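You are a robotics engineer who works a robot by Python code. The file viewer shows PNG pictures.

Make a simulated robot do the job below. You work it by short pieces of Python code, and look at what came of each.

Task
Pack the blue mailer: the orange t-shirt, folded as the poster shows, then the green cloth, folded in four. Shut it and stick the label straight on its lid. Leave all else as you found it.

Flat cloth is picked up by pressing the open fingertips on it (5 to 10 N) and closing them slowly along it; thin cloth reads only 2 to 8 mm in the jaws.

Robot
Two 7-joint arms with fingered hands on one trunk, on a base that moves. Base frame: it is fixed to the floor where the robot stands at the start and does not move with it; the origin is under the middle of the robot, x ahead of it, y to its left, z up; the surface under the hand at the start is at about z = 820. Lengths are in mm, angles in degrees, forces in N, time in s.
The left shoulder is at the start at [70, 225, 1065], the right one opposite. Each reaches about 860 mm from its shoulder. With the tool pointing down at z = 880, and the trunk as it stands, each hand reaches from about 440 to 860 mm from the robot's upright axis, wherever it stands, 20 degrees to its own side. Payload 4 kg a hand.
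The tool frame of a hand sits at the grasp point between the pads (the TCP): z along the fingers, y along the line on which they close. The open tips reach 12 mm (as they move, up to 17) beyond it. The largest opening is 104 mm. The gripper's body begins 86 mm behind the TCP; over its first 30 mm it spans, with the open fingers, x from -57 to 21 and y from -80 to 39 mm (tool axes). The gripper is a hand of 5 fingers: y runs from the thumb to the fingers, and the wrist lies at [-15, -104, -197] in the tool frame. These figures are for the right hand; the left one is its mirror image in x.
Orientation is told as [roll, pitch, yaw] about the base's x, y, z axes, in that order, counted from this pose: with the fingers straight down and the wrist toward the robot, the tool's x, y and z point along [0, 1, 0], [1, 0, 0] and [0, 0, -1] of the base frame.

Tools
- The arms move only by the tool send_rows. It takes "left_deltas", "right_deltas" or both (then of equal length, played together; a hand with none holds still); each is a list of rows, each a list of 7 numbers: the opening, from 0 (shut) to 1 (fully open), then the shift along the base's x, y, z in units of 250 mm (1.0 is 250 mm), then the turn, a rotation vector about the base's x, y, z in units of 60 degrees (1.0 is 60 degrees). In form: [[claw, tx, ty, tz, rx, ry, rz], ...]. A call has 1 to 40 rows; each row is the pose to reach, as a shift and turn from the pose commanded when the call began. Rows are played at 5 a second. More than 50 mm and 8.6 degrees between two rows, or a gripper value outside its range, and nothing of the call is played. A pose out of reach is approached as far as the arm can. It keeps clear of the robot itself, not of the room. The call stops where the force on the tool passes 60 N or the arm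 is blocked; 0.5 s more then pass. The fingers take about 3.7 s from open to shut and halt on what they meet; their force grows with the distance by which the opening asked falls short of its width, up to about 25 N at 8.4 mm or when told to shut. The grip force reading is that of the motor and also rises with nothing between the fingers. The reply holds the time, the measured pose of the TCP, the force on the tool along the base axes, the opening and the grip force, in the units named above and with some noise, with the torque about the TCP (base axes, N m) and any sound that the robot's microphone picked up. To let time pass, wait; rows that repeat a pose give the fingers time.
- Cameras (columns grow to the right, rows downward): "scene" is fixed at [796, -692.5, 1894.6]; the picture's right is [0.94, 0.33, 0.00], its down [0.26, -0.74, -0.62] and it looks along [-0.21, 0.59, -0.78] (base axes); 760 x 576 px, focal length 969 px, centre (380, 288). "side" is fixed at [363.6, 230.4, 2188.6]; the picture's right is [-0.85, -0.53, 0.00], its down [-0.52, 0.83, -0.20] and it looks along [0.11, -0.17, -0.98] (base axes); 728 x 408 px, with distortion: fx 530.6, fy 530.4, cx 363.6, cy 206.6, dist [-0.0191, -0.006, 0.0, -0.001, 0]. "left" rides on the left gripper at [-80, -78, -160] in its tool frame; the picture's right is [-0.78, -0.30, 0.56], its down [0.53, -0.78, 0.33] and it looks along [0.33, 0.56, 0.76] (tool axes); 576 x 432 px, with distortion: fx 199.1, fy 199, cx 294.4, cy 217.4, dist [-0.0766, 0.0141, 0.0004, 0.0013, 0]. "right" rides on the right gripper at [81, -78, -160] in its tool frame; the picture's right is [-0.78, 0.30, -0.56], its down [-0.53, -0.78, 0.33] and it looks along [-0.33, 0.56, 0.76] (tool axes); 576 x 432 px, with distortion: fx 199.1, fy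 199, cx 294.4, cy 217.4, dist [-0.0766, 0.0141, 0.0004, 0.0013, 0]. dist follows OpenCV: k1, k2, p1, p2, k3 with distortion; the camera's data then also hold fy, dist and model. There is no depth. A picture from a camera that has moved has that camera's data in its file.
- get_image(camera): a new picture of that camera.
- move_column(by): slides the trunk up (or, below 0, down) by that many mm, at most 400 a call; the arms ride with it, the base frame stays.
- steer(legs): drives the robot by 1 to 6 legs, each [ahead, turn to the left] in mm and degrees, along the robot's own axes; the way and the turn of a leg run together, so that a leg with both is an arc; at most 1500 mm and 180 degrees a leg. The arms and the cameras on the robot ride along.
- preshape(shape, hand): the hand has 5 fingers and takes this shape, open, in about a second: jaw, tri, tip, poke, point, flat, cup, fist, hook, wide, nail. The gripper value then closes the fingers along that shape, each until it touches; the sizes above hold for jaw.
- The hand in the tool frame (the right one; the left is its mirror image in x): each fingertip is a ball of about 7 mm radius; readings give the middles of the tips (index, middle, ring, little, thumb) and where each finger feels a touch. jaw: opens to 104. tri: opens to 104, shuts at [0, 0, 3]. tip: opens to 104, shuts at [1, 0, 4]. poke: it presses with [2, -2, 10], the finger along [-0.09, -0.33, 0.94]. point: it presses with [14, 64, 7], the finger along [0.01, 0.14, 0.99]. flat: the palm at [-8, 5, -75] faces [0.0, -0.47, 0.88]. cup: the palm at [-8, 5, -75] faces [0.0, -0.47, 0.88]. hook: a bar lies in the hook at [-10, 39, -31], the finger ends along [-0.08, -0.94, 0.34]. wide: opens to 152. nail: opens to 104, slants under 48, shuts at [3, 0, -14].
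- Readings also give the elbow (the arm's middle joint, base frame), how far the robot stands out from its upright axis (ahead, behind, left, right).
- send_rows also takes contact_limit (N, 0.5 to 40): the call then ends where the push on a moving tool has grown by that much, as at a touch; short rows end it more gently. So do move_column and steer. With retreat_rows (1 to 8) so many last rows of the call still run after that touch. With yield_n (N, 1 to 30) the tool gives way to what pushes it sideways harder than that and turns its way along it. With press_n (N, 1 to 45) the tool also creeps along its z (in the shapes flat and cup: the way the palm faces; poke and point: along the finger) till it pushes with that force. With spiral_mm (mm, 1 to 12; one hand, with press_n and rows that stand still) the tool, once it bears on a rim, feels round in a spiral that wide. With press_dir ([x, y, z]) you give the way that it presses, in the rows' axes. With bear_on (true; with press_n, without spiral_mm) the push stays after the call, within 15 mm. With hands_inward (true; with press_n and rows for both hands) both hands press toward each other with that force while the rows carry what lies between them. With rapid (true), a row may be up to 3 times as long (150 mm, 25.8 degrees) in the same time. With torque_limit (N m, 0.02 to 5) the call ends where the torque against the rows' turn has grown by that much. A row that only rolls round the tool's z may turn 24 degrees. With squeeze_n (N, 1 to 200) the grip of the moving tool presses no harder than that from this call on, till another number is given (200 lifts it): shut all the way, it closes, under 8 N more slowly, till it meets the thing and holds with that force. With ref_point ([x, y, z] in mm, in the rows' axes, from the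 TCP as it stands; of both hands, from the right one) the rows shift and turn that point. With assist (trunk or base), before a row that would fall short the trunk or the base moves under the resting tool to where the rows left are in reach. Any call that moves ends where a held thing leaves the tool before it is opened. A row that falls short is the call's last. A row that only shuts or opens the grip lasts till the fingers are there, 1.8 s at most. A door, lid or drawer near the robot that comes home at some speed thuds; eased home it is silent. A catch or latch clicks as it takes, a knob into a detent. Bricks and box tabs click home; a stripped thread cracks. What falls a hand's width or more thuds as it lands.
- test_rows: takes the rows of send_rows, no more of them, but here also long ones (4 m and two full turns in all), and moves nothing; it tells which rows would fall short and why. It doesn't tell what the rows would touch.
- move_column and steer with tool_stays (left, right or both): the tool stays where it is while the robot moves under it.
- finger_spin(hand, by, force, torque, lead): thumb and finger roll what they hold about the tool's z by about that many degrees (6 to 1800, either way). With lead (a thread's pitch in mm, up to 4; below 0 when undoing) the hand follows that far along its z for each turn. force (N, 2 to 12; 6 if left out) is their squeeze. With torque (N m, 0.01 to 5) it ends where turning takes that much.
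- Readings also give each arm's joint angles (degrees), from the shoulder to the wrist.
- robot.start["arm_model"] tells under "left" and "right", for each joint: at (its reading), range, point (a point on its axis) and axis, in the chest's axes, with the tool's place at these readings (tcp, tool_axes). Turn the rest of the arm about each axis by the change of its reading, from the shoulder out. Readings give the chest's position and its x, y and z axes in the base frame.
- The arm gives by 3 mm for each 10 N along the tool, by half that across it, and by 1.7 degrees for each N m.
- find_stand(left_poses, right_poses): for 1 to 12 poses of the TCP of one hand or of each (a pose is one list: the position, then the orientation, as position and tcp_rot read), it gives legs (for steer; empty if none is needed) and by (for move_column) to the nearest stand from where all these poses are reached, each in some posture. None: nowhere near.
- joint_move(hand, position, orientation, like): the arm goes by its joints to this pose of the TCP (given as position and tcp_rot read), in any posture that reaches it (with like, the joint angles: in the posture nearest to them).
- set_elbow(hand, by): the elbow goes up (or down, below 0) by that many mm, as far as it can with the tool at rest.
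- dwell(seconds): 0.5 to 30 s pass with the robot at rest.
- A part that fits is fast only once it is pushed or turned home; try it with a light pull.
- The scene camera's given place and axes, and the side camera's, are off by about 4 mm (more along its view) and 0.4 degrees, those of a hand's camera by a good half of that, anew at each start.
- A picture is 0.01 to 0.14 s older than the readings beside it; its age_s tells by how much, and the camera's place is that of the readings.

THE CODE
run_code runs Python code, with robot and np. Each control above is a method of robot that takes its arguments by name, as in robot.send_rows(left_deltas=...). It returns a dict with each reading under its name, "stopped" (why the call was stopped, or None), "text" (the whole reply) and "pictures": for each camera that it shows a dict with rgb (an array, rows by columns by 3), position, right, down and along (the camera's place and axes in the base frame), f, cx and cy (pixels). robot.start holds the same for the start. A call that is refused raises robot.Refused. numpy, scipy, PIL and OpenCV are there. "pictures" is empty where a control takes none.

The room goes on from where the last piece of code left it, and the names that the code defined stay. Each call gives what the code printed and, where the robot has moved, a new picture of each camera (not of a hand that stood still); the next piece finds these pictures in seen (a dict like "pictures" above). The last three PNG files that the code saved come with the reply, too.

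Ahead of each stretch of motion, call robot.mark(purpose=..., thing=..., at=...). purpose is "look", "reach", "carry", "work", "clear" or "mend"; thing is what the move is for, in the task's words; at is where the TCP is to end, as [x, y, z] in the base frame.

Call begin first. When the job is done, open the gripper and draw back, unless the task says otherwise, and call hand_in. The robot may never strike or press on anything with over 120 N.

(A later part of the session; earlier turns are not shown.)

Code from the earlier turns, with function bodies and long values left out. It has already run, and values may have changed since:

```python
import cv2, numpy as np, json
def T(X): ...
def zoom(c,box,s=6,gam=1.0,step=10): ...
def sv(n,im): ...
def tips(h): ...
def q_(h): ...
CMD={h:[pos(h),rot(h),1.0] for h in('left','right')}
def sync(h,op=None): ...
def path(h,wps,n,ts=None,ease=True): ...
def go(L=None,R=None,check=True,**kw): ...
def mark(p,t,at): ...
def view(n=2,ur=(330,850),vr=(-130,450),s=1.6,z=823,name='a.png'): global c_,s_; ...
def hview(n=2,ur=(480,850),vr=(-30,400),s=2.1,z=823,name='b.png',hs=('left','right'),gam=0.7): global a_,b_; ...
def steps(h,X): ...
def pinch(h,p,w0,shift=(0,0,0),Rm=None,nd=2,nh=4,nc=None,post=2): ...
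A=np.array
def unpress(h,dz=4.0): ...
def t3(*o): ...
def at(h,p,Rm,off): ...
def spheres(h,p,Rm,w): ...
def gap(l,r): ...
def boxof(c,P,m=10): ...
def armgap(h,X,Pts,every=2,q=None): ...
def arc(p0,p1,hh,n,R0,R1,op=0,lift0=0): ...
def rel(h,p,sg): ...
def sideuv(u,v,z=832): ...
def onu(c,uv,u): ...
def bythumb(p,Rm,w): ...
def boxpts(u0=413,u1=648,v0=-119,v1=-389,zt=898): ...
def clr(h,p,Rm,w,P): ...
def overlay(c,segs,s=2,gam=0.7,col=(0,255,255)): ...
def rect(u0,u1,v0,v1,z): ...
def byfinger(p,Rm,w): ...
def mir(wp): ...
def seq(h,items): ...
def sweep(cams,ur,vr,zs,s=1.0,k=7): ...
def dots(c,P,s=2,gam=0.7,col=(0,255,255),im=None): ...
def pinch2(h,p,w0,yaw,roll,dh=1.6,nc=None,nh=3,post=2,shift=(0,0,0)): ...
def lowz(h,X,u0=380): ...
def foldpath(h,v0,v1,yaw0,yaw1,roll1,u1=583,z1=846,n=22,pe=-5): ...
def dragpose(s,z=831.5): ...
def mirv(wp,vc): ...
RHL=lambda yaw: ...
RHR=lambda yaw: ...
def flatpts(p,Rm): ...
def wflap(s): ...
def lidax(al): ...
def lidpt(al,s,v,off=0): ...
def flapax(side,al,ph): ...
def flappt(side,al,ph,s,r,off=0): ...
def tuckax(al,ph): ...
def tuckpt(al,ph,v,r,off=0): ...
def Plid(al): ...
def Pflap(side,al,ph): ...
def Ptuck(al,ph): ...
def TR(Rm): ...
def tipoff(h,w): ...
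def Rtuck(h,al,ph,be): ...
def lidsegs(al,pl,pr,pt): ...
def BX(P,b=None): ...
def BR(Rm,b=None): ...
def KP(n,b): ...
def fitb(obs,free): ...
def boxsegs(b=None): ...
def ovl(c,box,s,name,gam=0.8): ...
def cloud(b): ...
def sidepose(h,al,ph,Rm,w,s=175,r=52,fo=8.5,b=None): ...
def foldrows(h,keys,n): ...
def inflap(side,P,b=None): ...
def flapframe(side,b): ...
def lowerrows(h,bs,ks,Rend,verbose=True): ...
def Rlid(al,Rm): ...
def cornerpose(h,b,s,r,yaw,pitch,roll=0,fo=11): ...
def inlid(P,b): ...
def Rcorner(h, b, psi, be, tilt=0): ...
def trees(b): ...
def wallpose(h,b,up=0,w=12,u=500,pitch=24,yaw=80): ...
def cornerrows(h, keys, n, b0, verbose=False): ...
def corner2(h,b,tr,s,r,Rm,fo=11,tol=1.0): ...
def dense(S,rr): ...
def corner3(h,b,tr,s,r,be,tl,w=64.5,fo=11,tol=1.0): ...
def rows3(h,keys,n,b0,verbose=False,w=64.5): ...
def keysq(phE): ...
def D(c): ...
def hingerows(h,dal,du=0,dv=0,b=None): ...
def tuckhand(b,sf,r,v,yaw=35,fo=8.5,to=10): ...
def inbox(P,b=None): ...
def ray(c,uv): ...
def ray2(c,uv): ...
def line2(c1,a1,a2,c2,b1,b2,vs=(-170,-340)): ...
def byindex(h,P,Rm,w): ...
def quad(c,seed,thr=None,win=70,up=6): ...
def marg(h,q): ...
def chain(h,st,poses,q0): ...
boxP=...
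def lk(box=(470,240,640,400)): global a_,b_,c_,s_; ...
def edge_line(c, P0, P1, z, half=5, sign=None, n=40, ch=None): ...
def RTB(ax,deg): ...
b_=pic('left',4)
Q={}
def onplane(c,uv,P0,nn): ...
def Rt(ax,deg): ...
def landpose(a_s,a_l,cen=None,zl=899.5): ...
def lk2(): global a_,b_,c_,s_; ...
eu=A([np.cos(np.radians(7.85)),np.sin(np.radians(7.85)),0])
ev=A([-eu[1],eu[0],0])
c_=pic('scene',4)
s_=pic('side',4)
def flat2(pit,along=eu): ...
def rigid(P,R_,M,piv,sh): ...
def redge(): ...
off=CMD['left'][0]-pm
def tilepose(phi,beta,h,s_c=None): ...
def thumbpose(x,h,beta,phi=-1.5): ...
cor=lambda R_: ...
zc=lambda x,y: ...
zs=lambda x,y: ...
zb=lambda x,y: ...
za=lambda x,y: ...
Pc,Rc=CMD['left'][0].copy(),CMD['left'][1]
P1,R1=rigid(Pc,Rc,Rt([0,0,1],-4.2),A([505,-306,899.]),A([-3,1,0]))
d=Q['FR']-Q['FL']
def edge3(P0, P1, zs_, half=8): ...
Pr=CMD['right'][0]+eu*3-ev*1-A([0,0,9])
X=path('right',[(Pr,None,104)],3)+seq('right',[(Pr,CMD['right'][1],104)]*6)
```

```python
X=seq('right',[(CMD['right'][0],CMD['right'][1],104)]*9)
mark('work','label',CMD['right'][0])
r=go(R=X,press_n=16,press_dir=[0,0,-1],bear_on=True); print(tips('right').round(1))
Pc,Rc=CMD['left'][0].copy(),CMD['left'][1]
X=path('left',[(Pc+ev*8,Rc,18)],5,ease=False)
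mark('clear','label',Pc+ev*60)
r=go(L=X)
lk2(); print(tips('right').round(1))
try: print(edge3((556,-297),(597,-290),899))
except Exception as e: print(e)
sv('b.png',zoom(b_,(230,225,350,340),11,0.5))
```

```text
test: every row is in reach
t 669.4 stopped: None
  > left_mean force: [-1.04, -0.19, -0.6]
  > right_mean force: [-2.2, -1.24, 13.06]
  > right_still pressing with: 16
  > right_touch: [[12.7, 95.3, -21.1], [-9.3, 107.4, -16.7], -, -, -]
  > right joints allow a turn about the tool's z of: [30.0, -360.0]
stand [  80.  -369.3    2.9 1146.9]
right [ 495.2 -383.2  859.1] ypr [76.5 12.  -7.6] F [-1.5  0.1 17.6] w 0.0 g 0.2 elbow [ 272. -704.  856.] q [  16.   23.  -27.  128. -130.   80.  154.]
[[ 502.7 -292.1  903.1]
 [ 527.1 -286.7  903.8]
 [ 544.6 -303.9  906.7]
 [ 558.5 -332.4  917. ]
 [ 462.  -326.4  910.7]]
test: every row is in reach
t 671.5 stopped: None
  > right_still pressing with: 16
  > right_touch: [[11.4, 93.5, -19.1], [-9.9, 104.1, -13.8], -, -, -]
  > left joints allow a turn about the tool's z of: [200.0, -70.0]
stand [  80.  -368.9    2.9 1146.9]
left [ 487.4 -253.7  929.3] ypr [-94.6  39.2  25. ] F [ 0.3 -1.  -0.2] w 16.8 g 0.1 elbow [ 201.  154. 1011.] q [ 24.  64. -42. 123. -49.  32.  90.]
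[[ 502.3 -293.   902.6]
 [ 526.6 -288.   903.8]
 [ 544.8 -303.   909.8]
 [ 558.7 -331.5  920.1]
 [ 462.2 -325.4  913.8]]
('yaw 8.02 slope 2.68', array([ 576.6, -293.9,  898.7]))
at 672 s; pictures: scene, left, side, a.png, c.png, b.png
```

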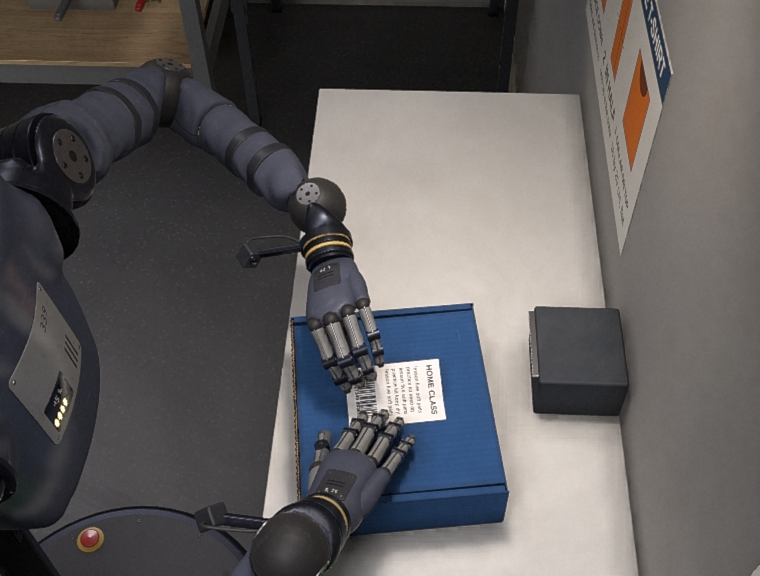

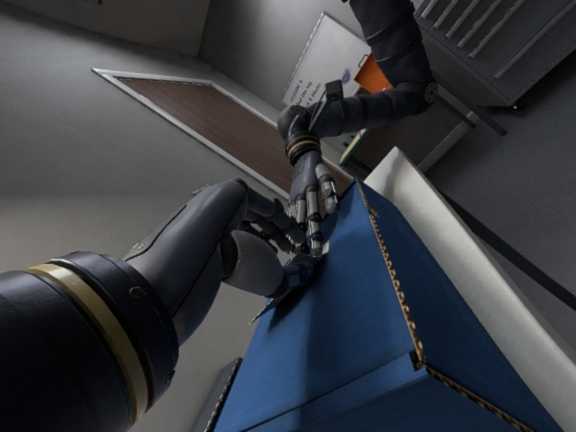

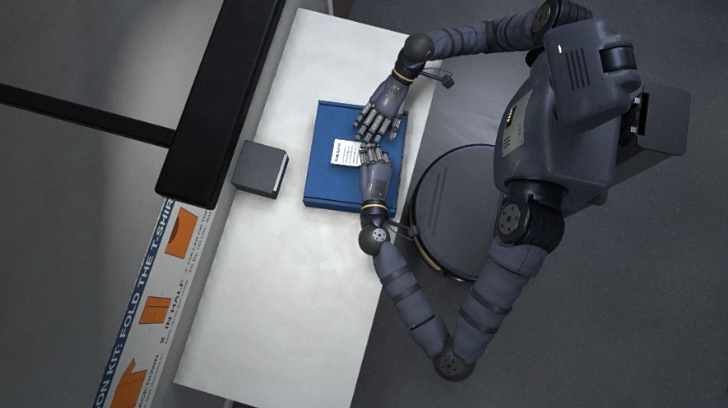

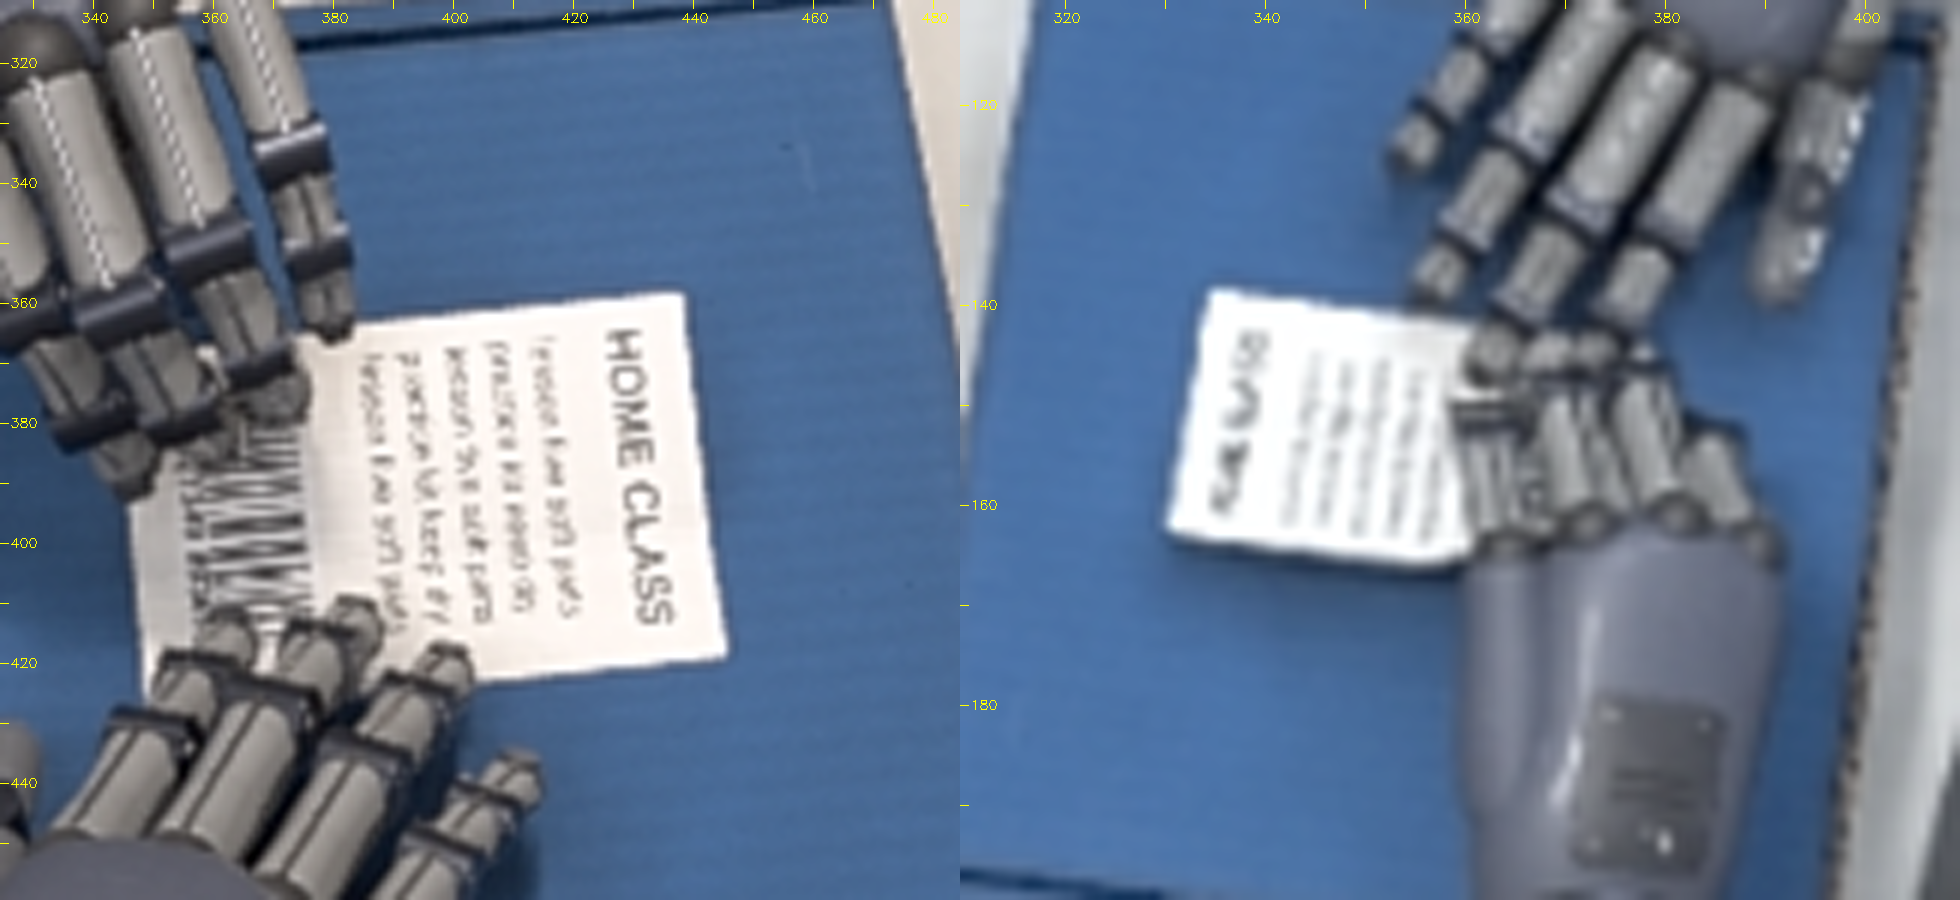

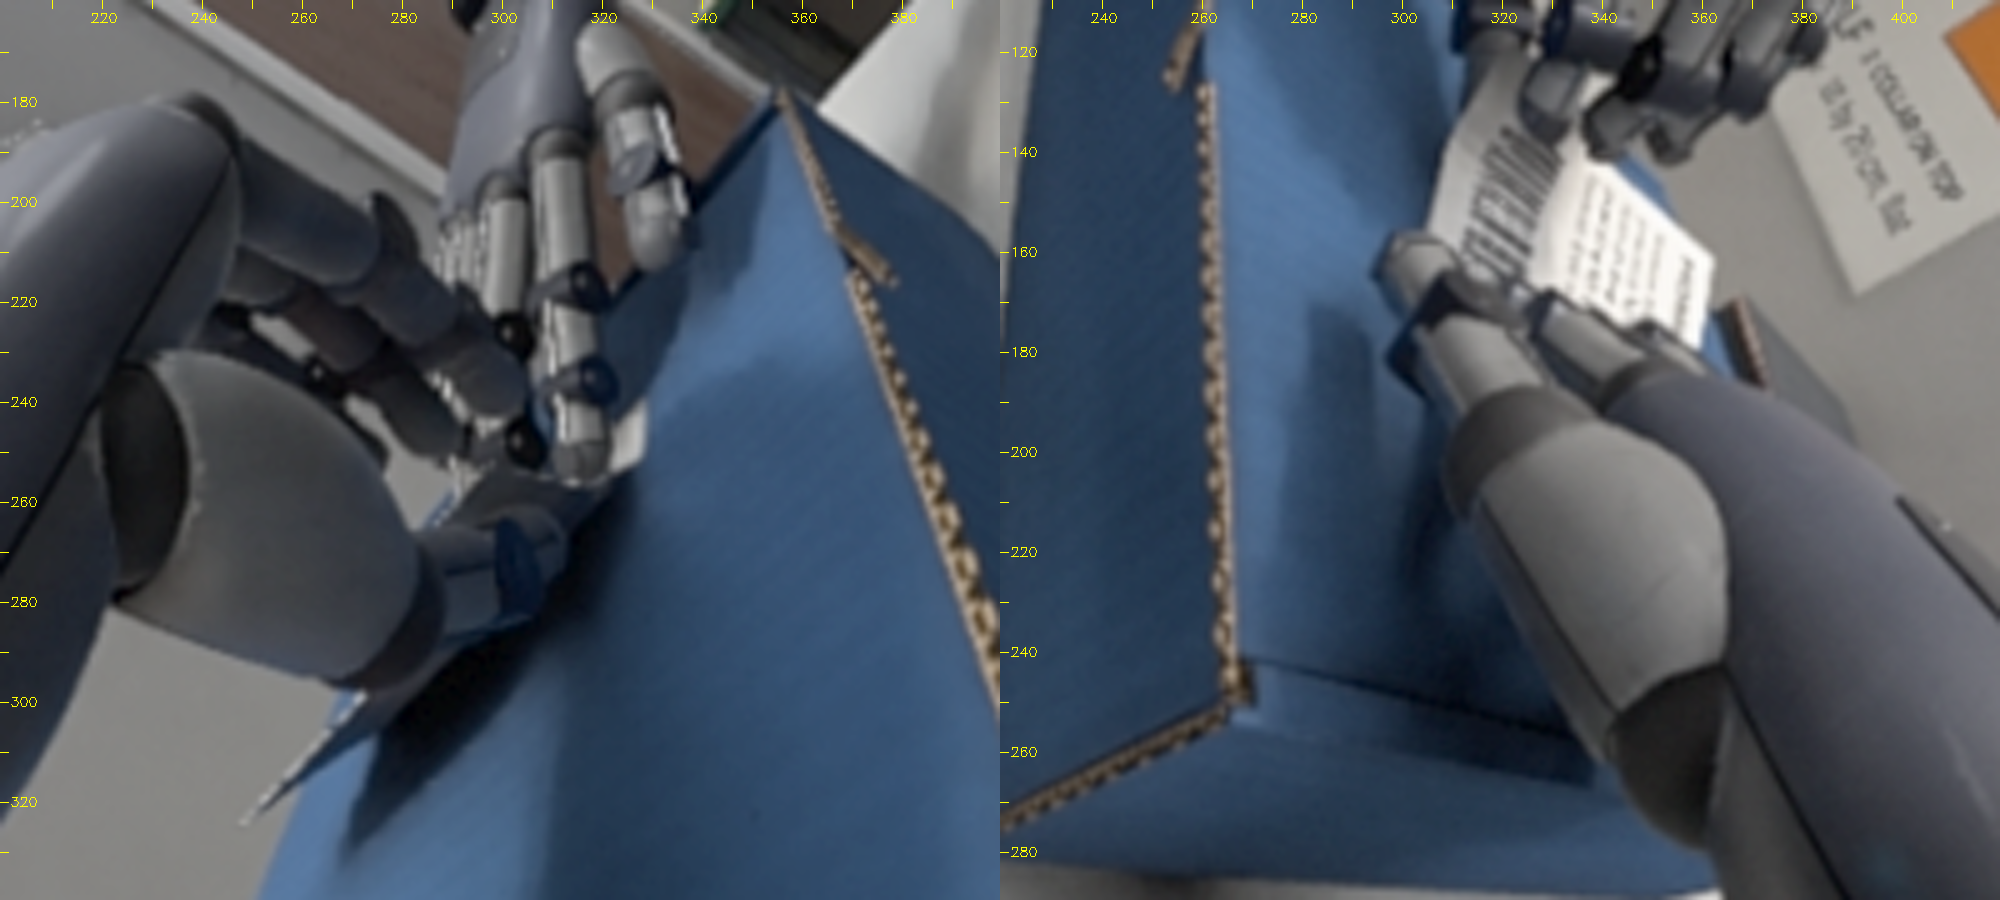

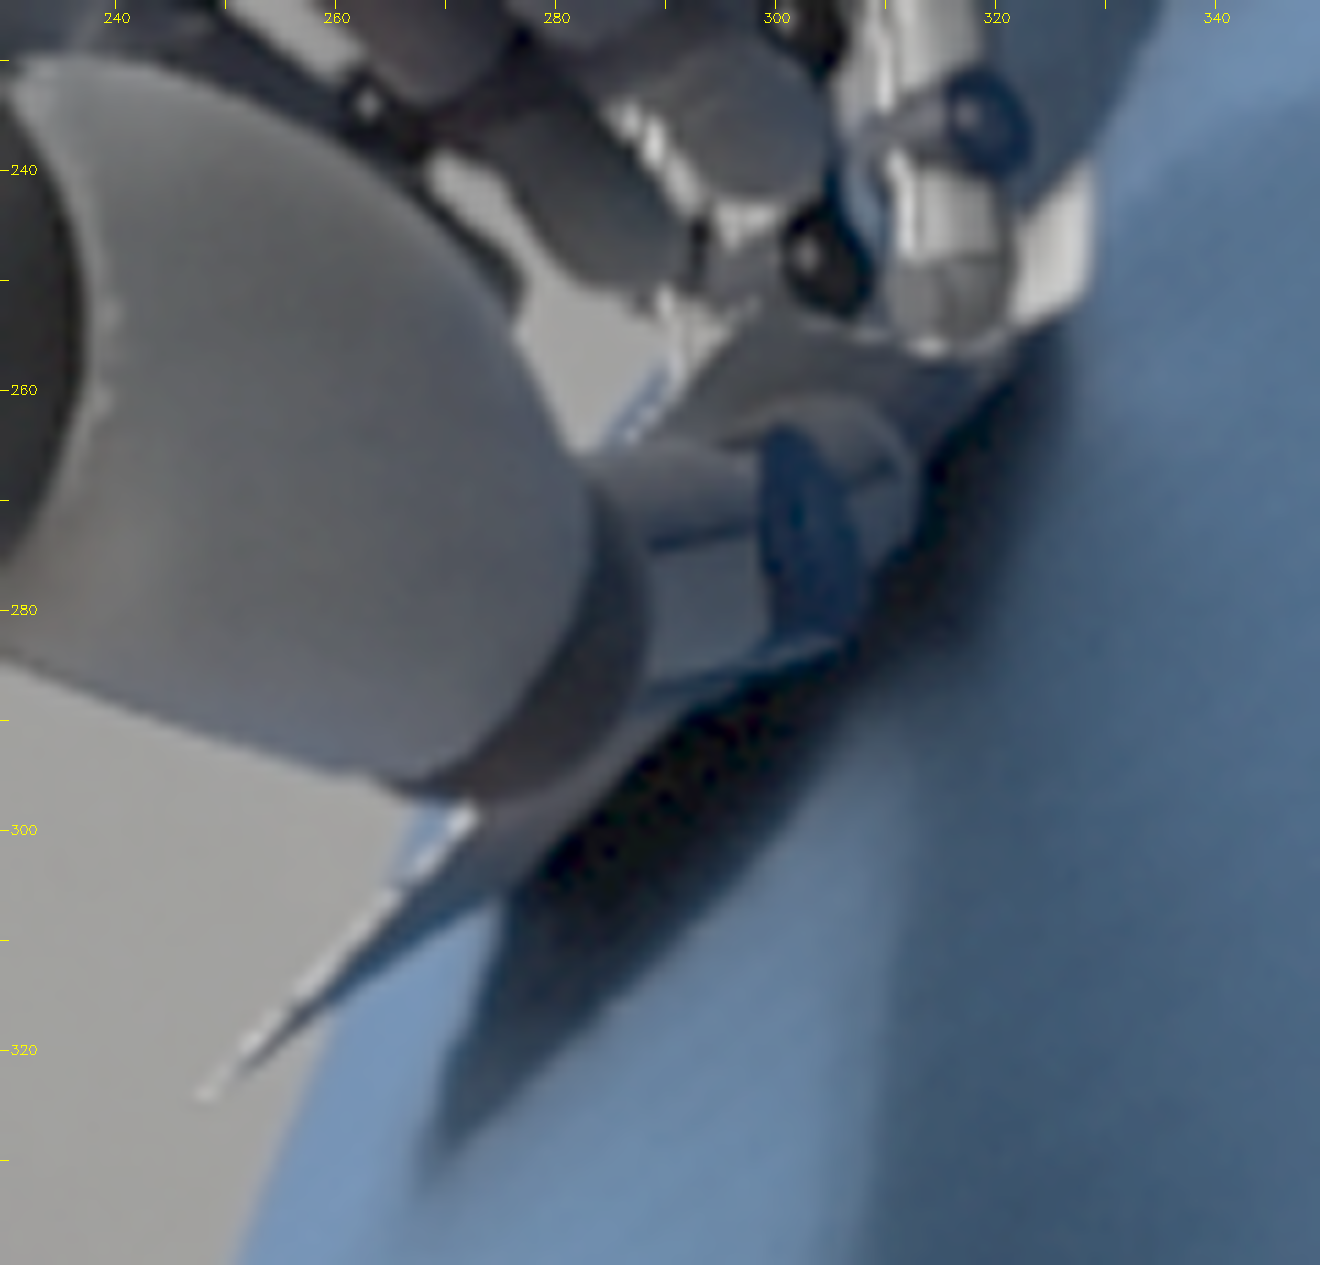

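```python
Pc,Rc=CMD['left'][0].copy(),CMD['left'][1]
th=tips('left')[4]; rim=BX(A([508,-123.5,901.])); print(th.round(1),rim.round(1),inbox(th).round(1))
sh=rim+A([0,0,8+7])-th; print(sh.round(1))
XL=path('left',[(Pc+ev*26,None,18),(Pc+ev*60+eu*8+A([0,0,7]),None,22),(Pc+sh,None,26)],11)
print([clr('left',p_-off,R_,w*104,boxP)[0] for p_,R_,w in XL])
mark('clear','label',Pc+sh)
r=go(L=XL)
lk2(); print(tips('left').round(1),inbox(tips('left')[4]).round(1))
try: print(edge3((556,-297),(597,-290),899))
except Exception as e: print(e)
```

```text
[ 488.4 -243.   916.7] [ 497.1 -136.3  901. ] [ 484.9 -228.1  916.7]
[  8.7 106.7  -0.7]
[9, 9, 9, 10, 12, 14, 14, 12, 11, 8, 5]
test: every row is in reach
t 674.2 stopped: None
  > right_still pressing with: 16
  > right_touch: [[11.6, 95.4, -19.9], [-9.8, 104.9, -15.2], -, -, -]
  > left joints allow a turn about the tool's z of: [200.0, -90.0]
stand [  80.2 -369.     2.9 1146.6]
left [ 495.9 -146.5  929.1] ypr [-94.6  39.2  25. ] F [-0.2 -1.2  0.8] w 23.8 g 0.0 elbow [ 158.  174. 1047.] q [  9.  73. -24. 113. -29.  48.  72.]
[[ 490.3 -165.4  937.1]
 [ 506.2 -162.2  942.6]
 [ 519.6 -157.1  950.4]
 [ 529.3 -148.3  964.7]
 [ 498.4 -132.8  914.4]] [ 509.7 -120.3  914.4]
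('yaw 8.17 slope 2.35', array([ 576.6, -293.9,  898.7]))
at 674 s; pictures: scene, right, left, side, a.png, c.png
```

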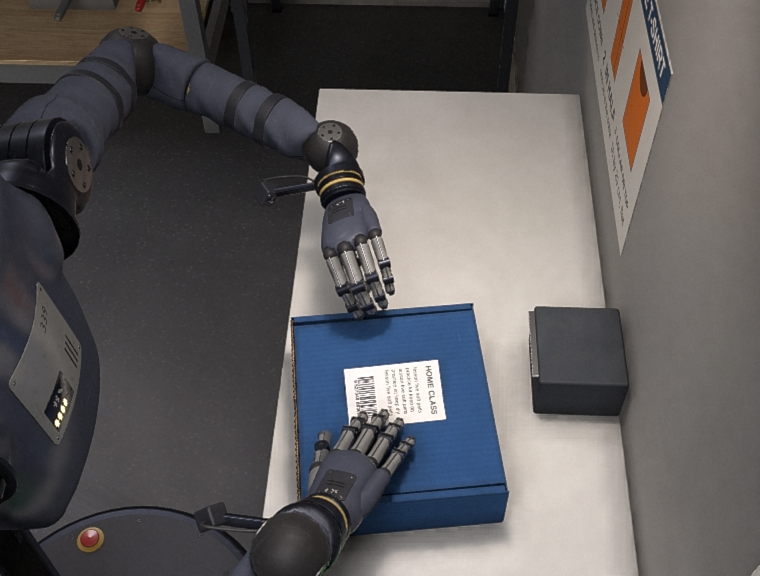

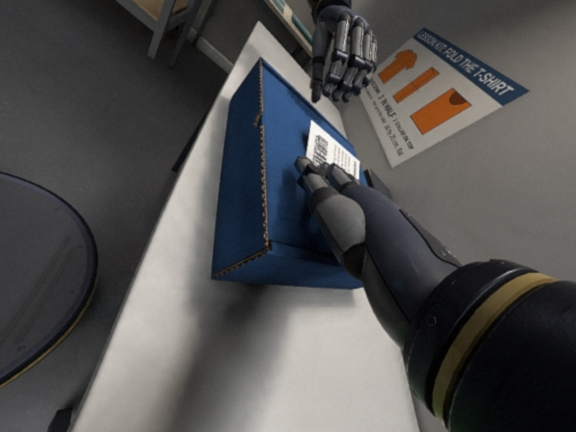

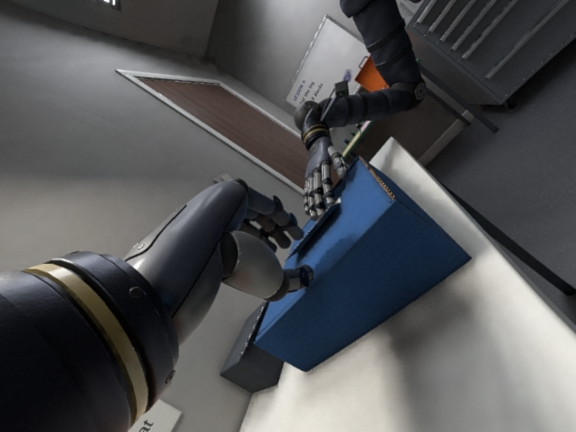

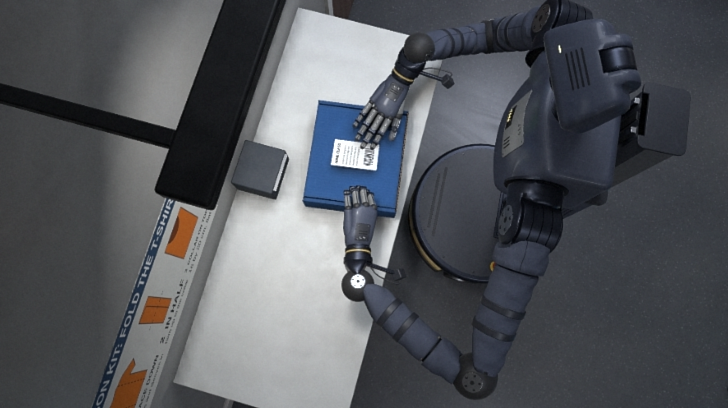

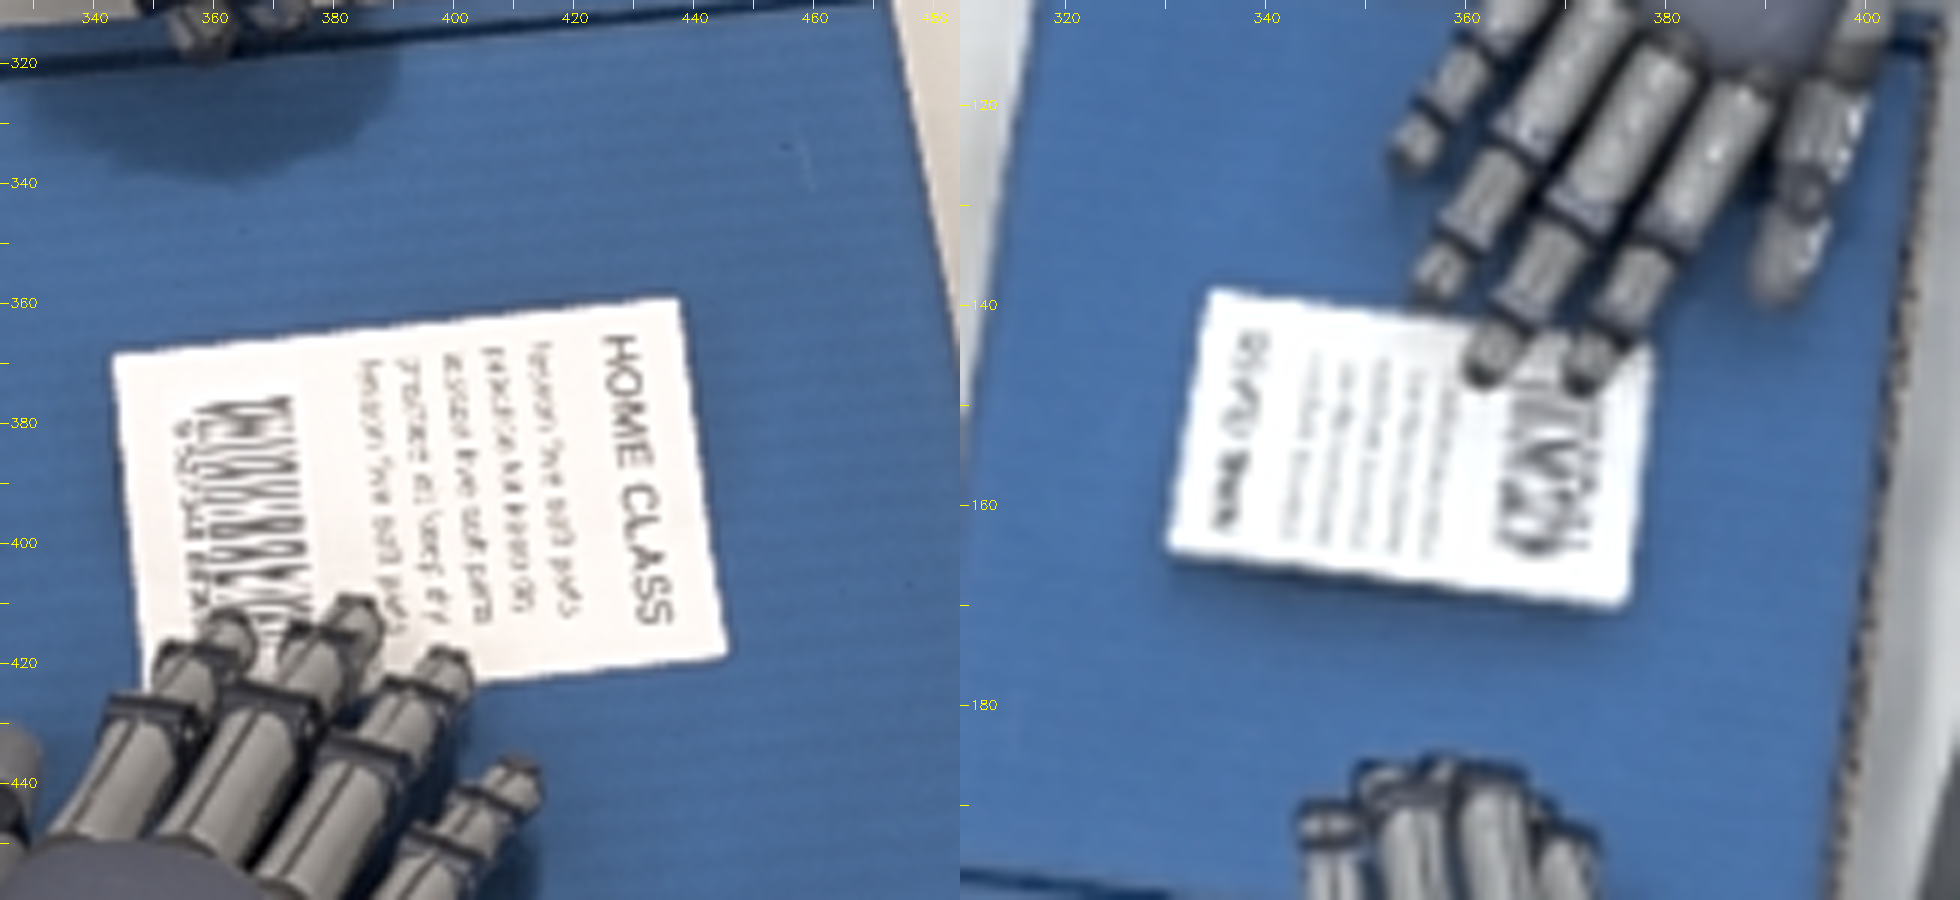

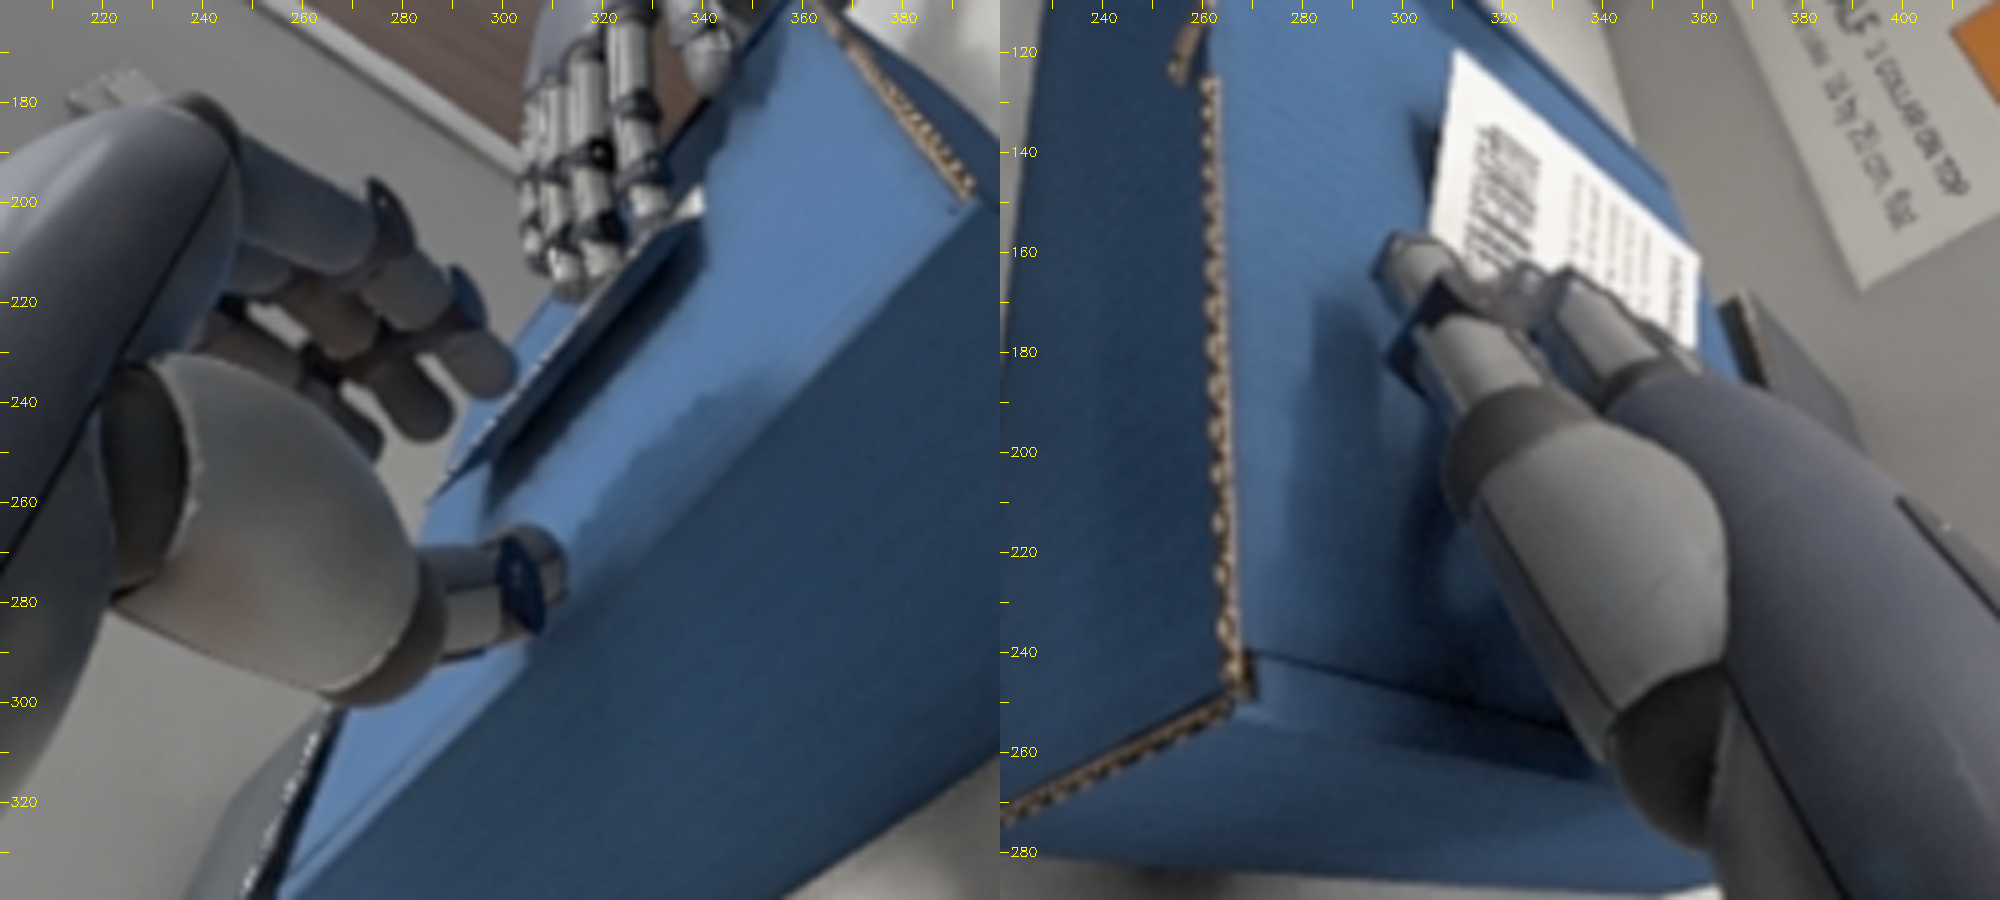

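```python
Pc,Rc=CMD['left'][0].copy(),CMD['left'][1]
P1=Pc-ev*4.5+eu*12-A([0,0,4])
X=path('left',[(P1,None,26)],3)+seq('left',[(P1,Rc,26)]*6)
mark('work','blue mailer',P1)
r=go(L=X,press_n=20,press_dir=[0,0,-1],bear_on=True); print(inbox(tips('left')[4]).round(1))
tabP=A([(386,v,820) for v in np.linspace(-666,-300,40)]+[(u,-666,820) for u in np.linspace(386,600,25)],float)
sync('right',1.0); Pr,Rr=CMD['right'][0].copy(),CMD['right'][1]
X=path('right',[(Pr+ev*53-eu*4,None,104)],10,ease=False); X+=[X[-1]]
print(armgap('right',X,np.vstack([tabP]),every=5))
mark('work','label',X[-1][0])
r=go(R=X,press_n=11,press_dir=[0,0,-1],bear_on=True)
lk2(); print(tips('right').round(1))
def boxchk(): print('left wall',edge_line(c_,BX(A([560,-119,901.]))[:2],BX(A([640,-119,901.]))[:2],901,half=8),'rear',edge_line(c_,BX(A([648,-140,901.]))[:2],BX(A([648,-370,901.]))[:2],900,half=8))
boxchk()
```

```text
test: every row is in reach
t 676.5 stopped: None
  > left_mean force: [-4.78, -1.89, 18.97]
  > left_still pressing with: 20
  > left_touch: [-, -, -, -, [-2.6, -21.6, 6.1]]
  > right_mean force: [-1.23, 1.19, 14.65]
  > right_still pressing with: 16
  > right_touch: [[12.2, 95.0, -20.2], [-10.2, 106.0, -15.3], -, -, -]
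  > left joints allow a turn about the tool's z of: [220.0, -120.0]
stand [  77.7 -370.2    2.9 1146.7]
left [ 505.4 -150.6  919.3] ypr [-95.   39.1  25.5] F [-5.8 -2.4 25. ] w 26.0 g 0.0 elbow [ 168.  168. 1031.] q [ 13.  70. -27. 110. -32.  49.  72.]
[ 519.  -128.4  908.7]
[(61, 86), (56, 81), (52, 77), (52, 77)]
test: every row is in reach
t 679.2 stopped: None
  > left_still pressing with: 20
  > left_touch: [-, -, -, -, [-4.4, -25.7, 6.8]]
  > right_still pressing with: 11
  > right_touch: [[12.2, 95.7, -18.2], [-8.2, 104.7, -15.0], -, -, -]
  > right joints allow a turn about the tool's z of: [20.0, -320.0]
stand [  78.4 -371.8    2.9 1146.6]
right [ 483.  -335.6  862.8] ypr [76.1 11.  -7.5] F [-0.9 -5.1  8.3] w 0.0 g 0.0 elbow [ 288. -662.  849.] q [  19.   16.  -34.  126. -138.   83.  160.]
[[ 489.1 -244.2  904.6]
 [ 513.2 -240.2  904. ]
 [ 533.2 -255.8  908.8]
 [ 547.  -284.2  919.4]
 [ 450.5 -277.7  913.7]]
left wall (np.float64(7.89), array([ 588. , -122.3]), np.float64(0.22)) rear (np.float64(-82.14), array([ 653.2, -247.6]), np.float64(0.19))
at 679 s; pictures: scene, right, left, side, a.png, c.png
```

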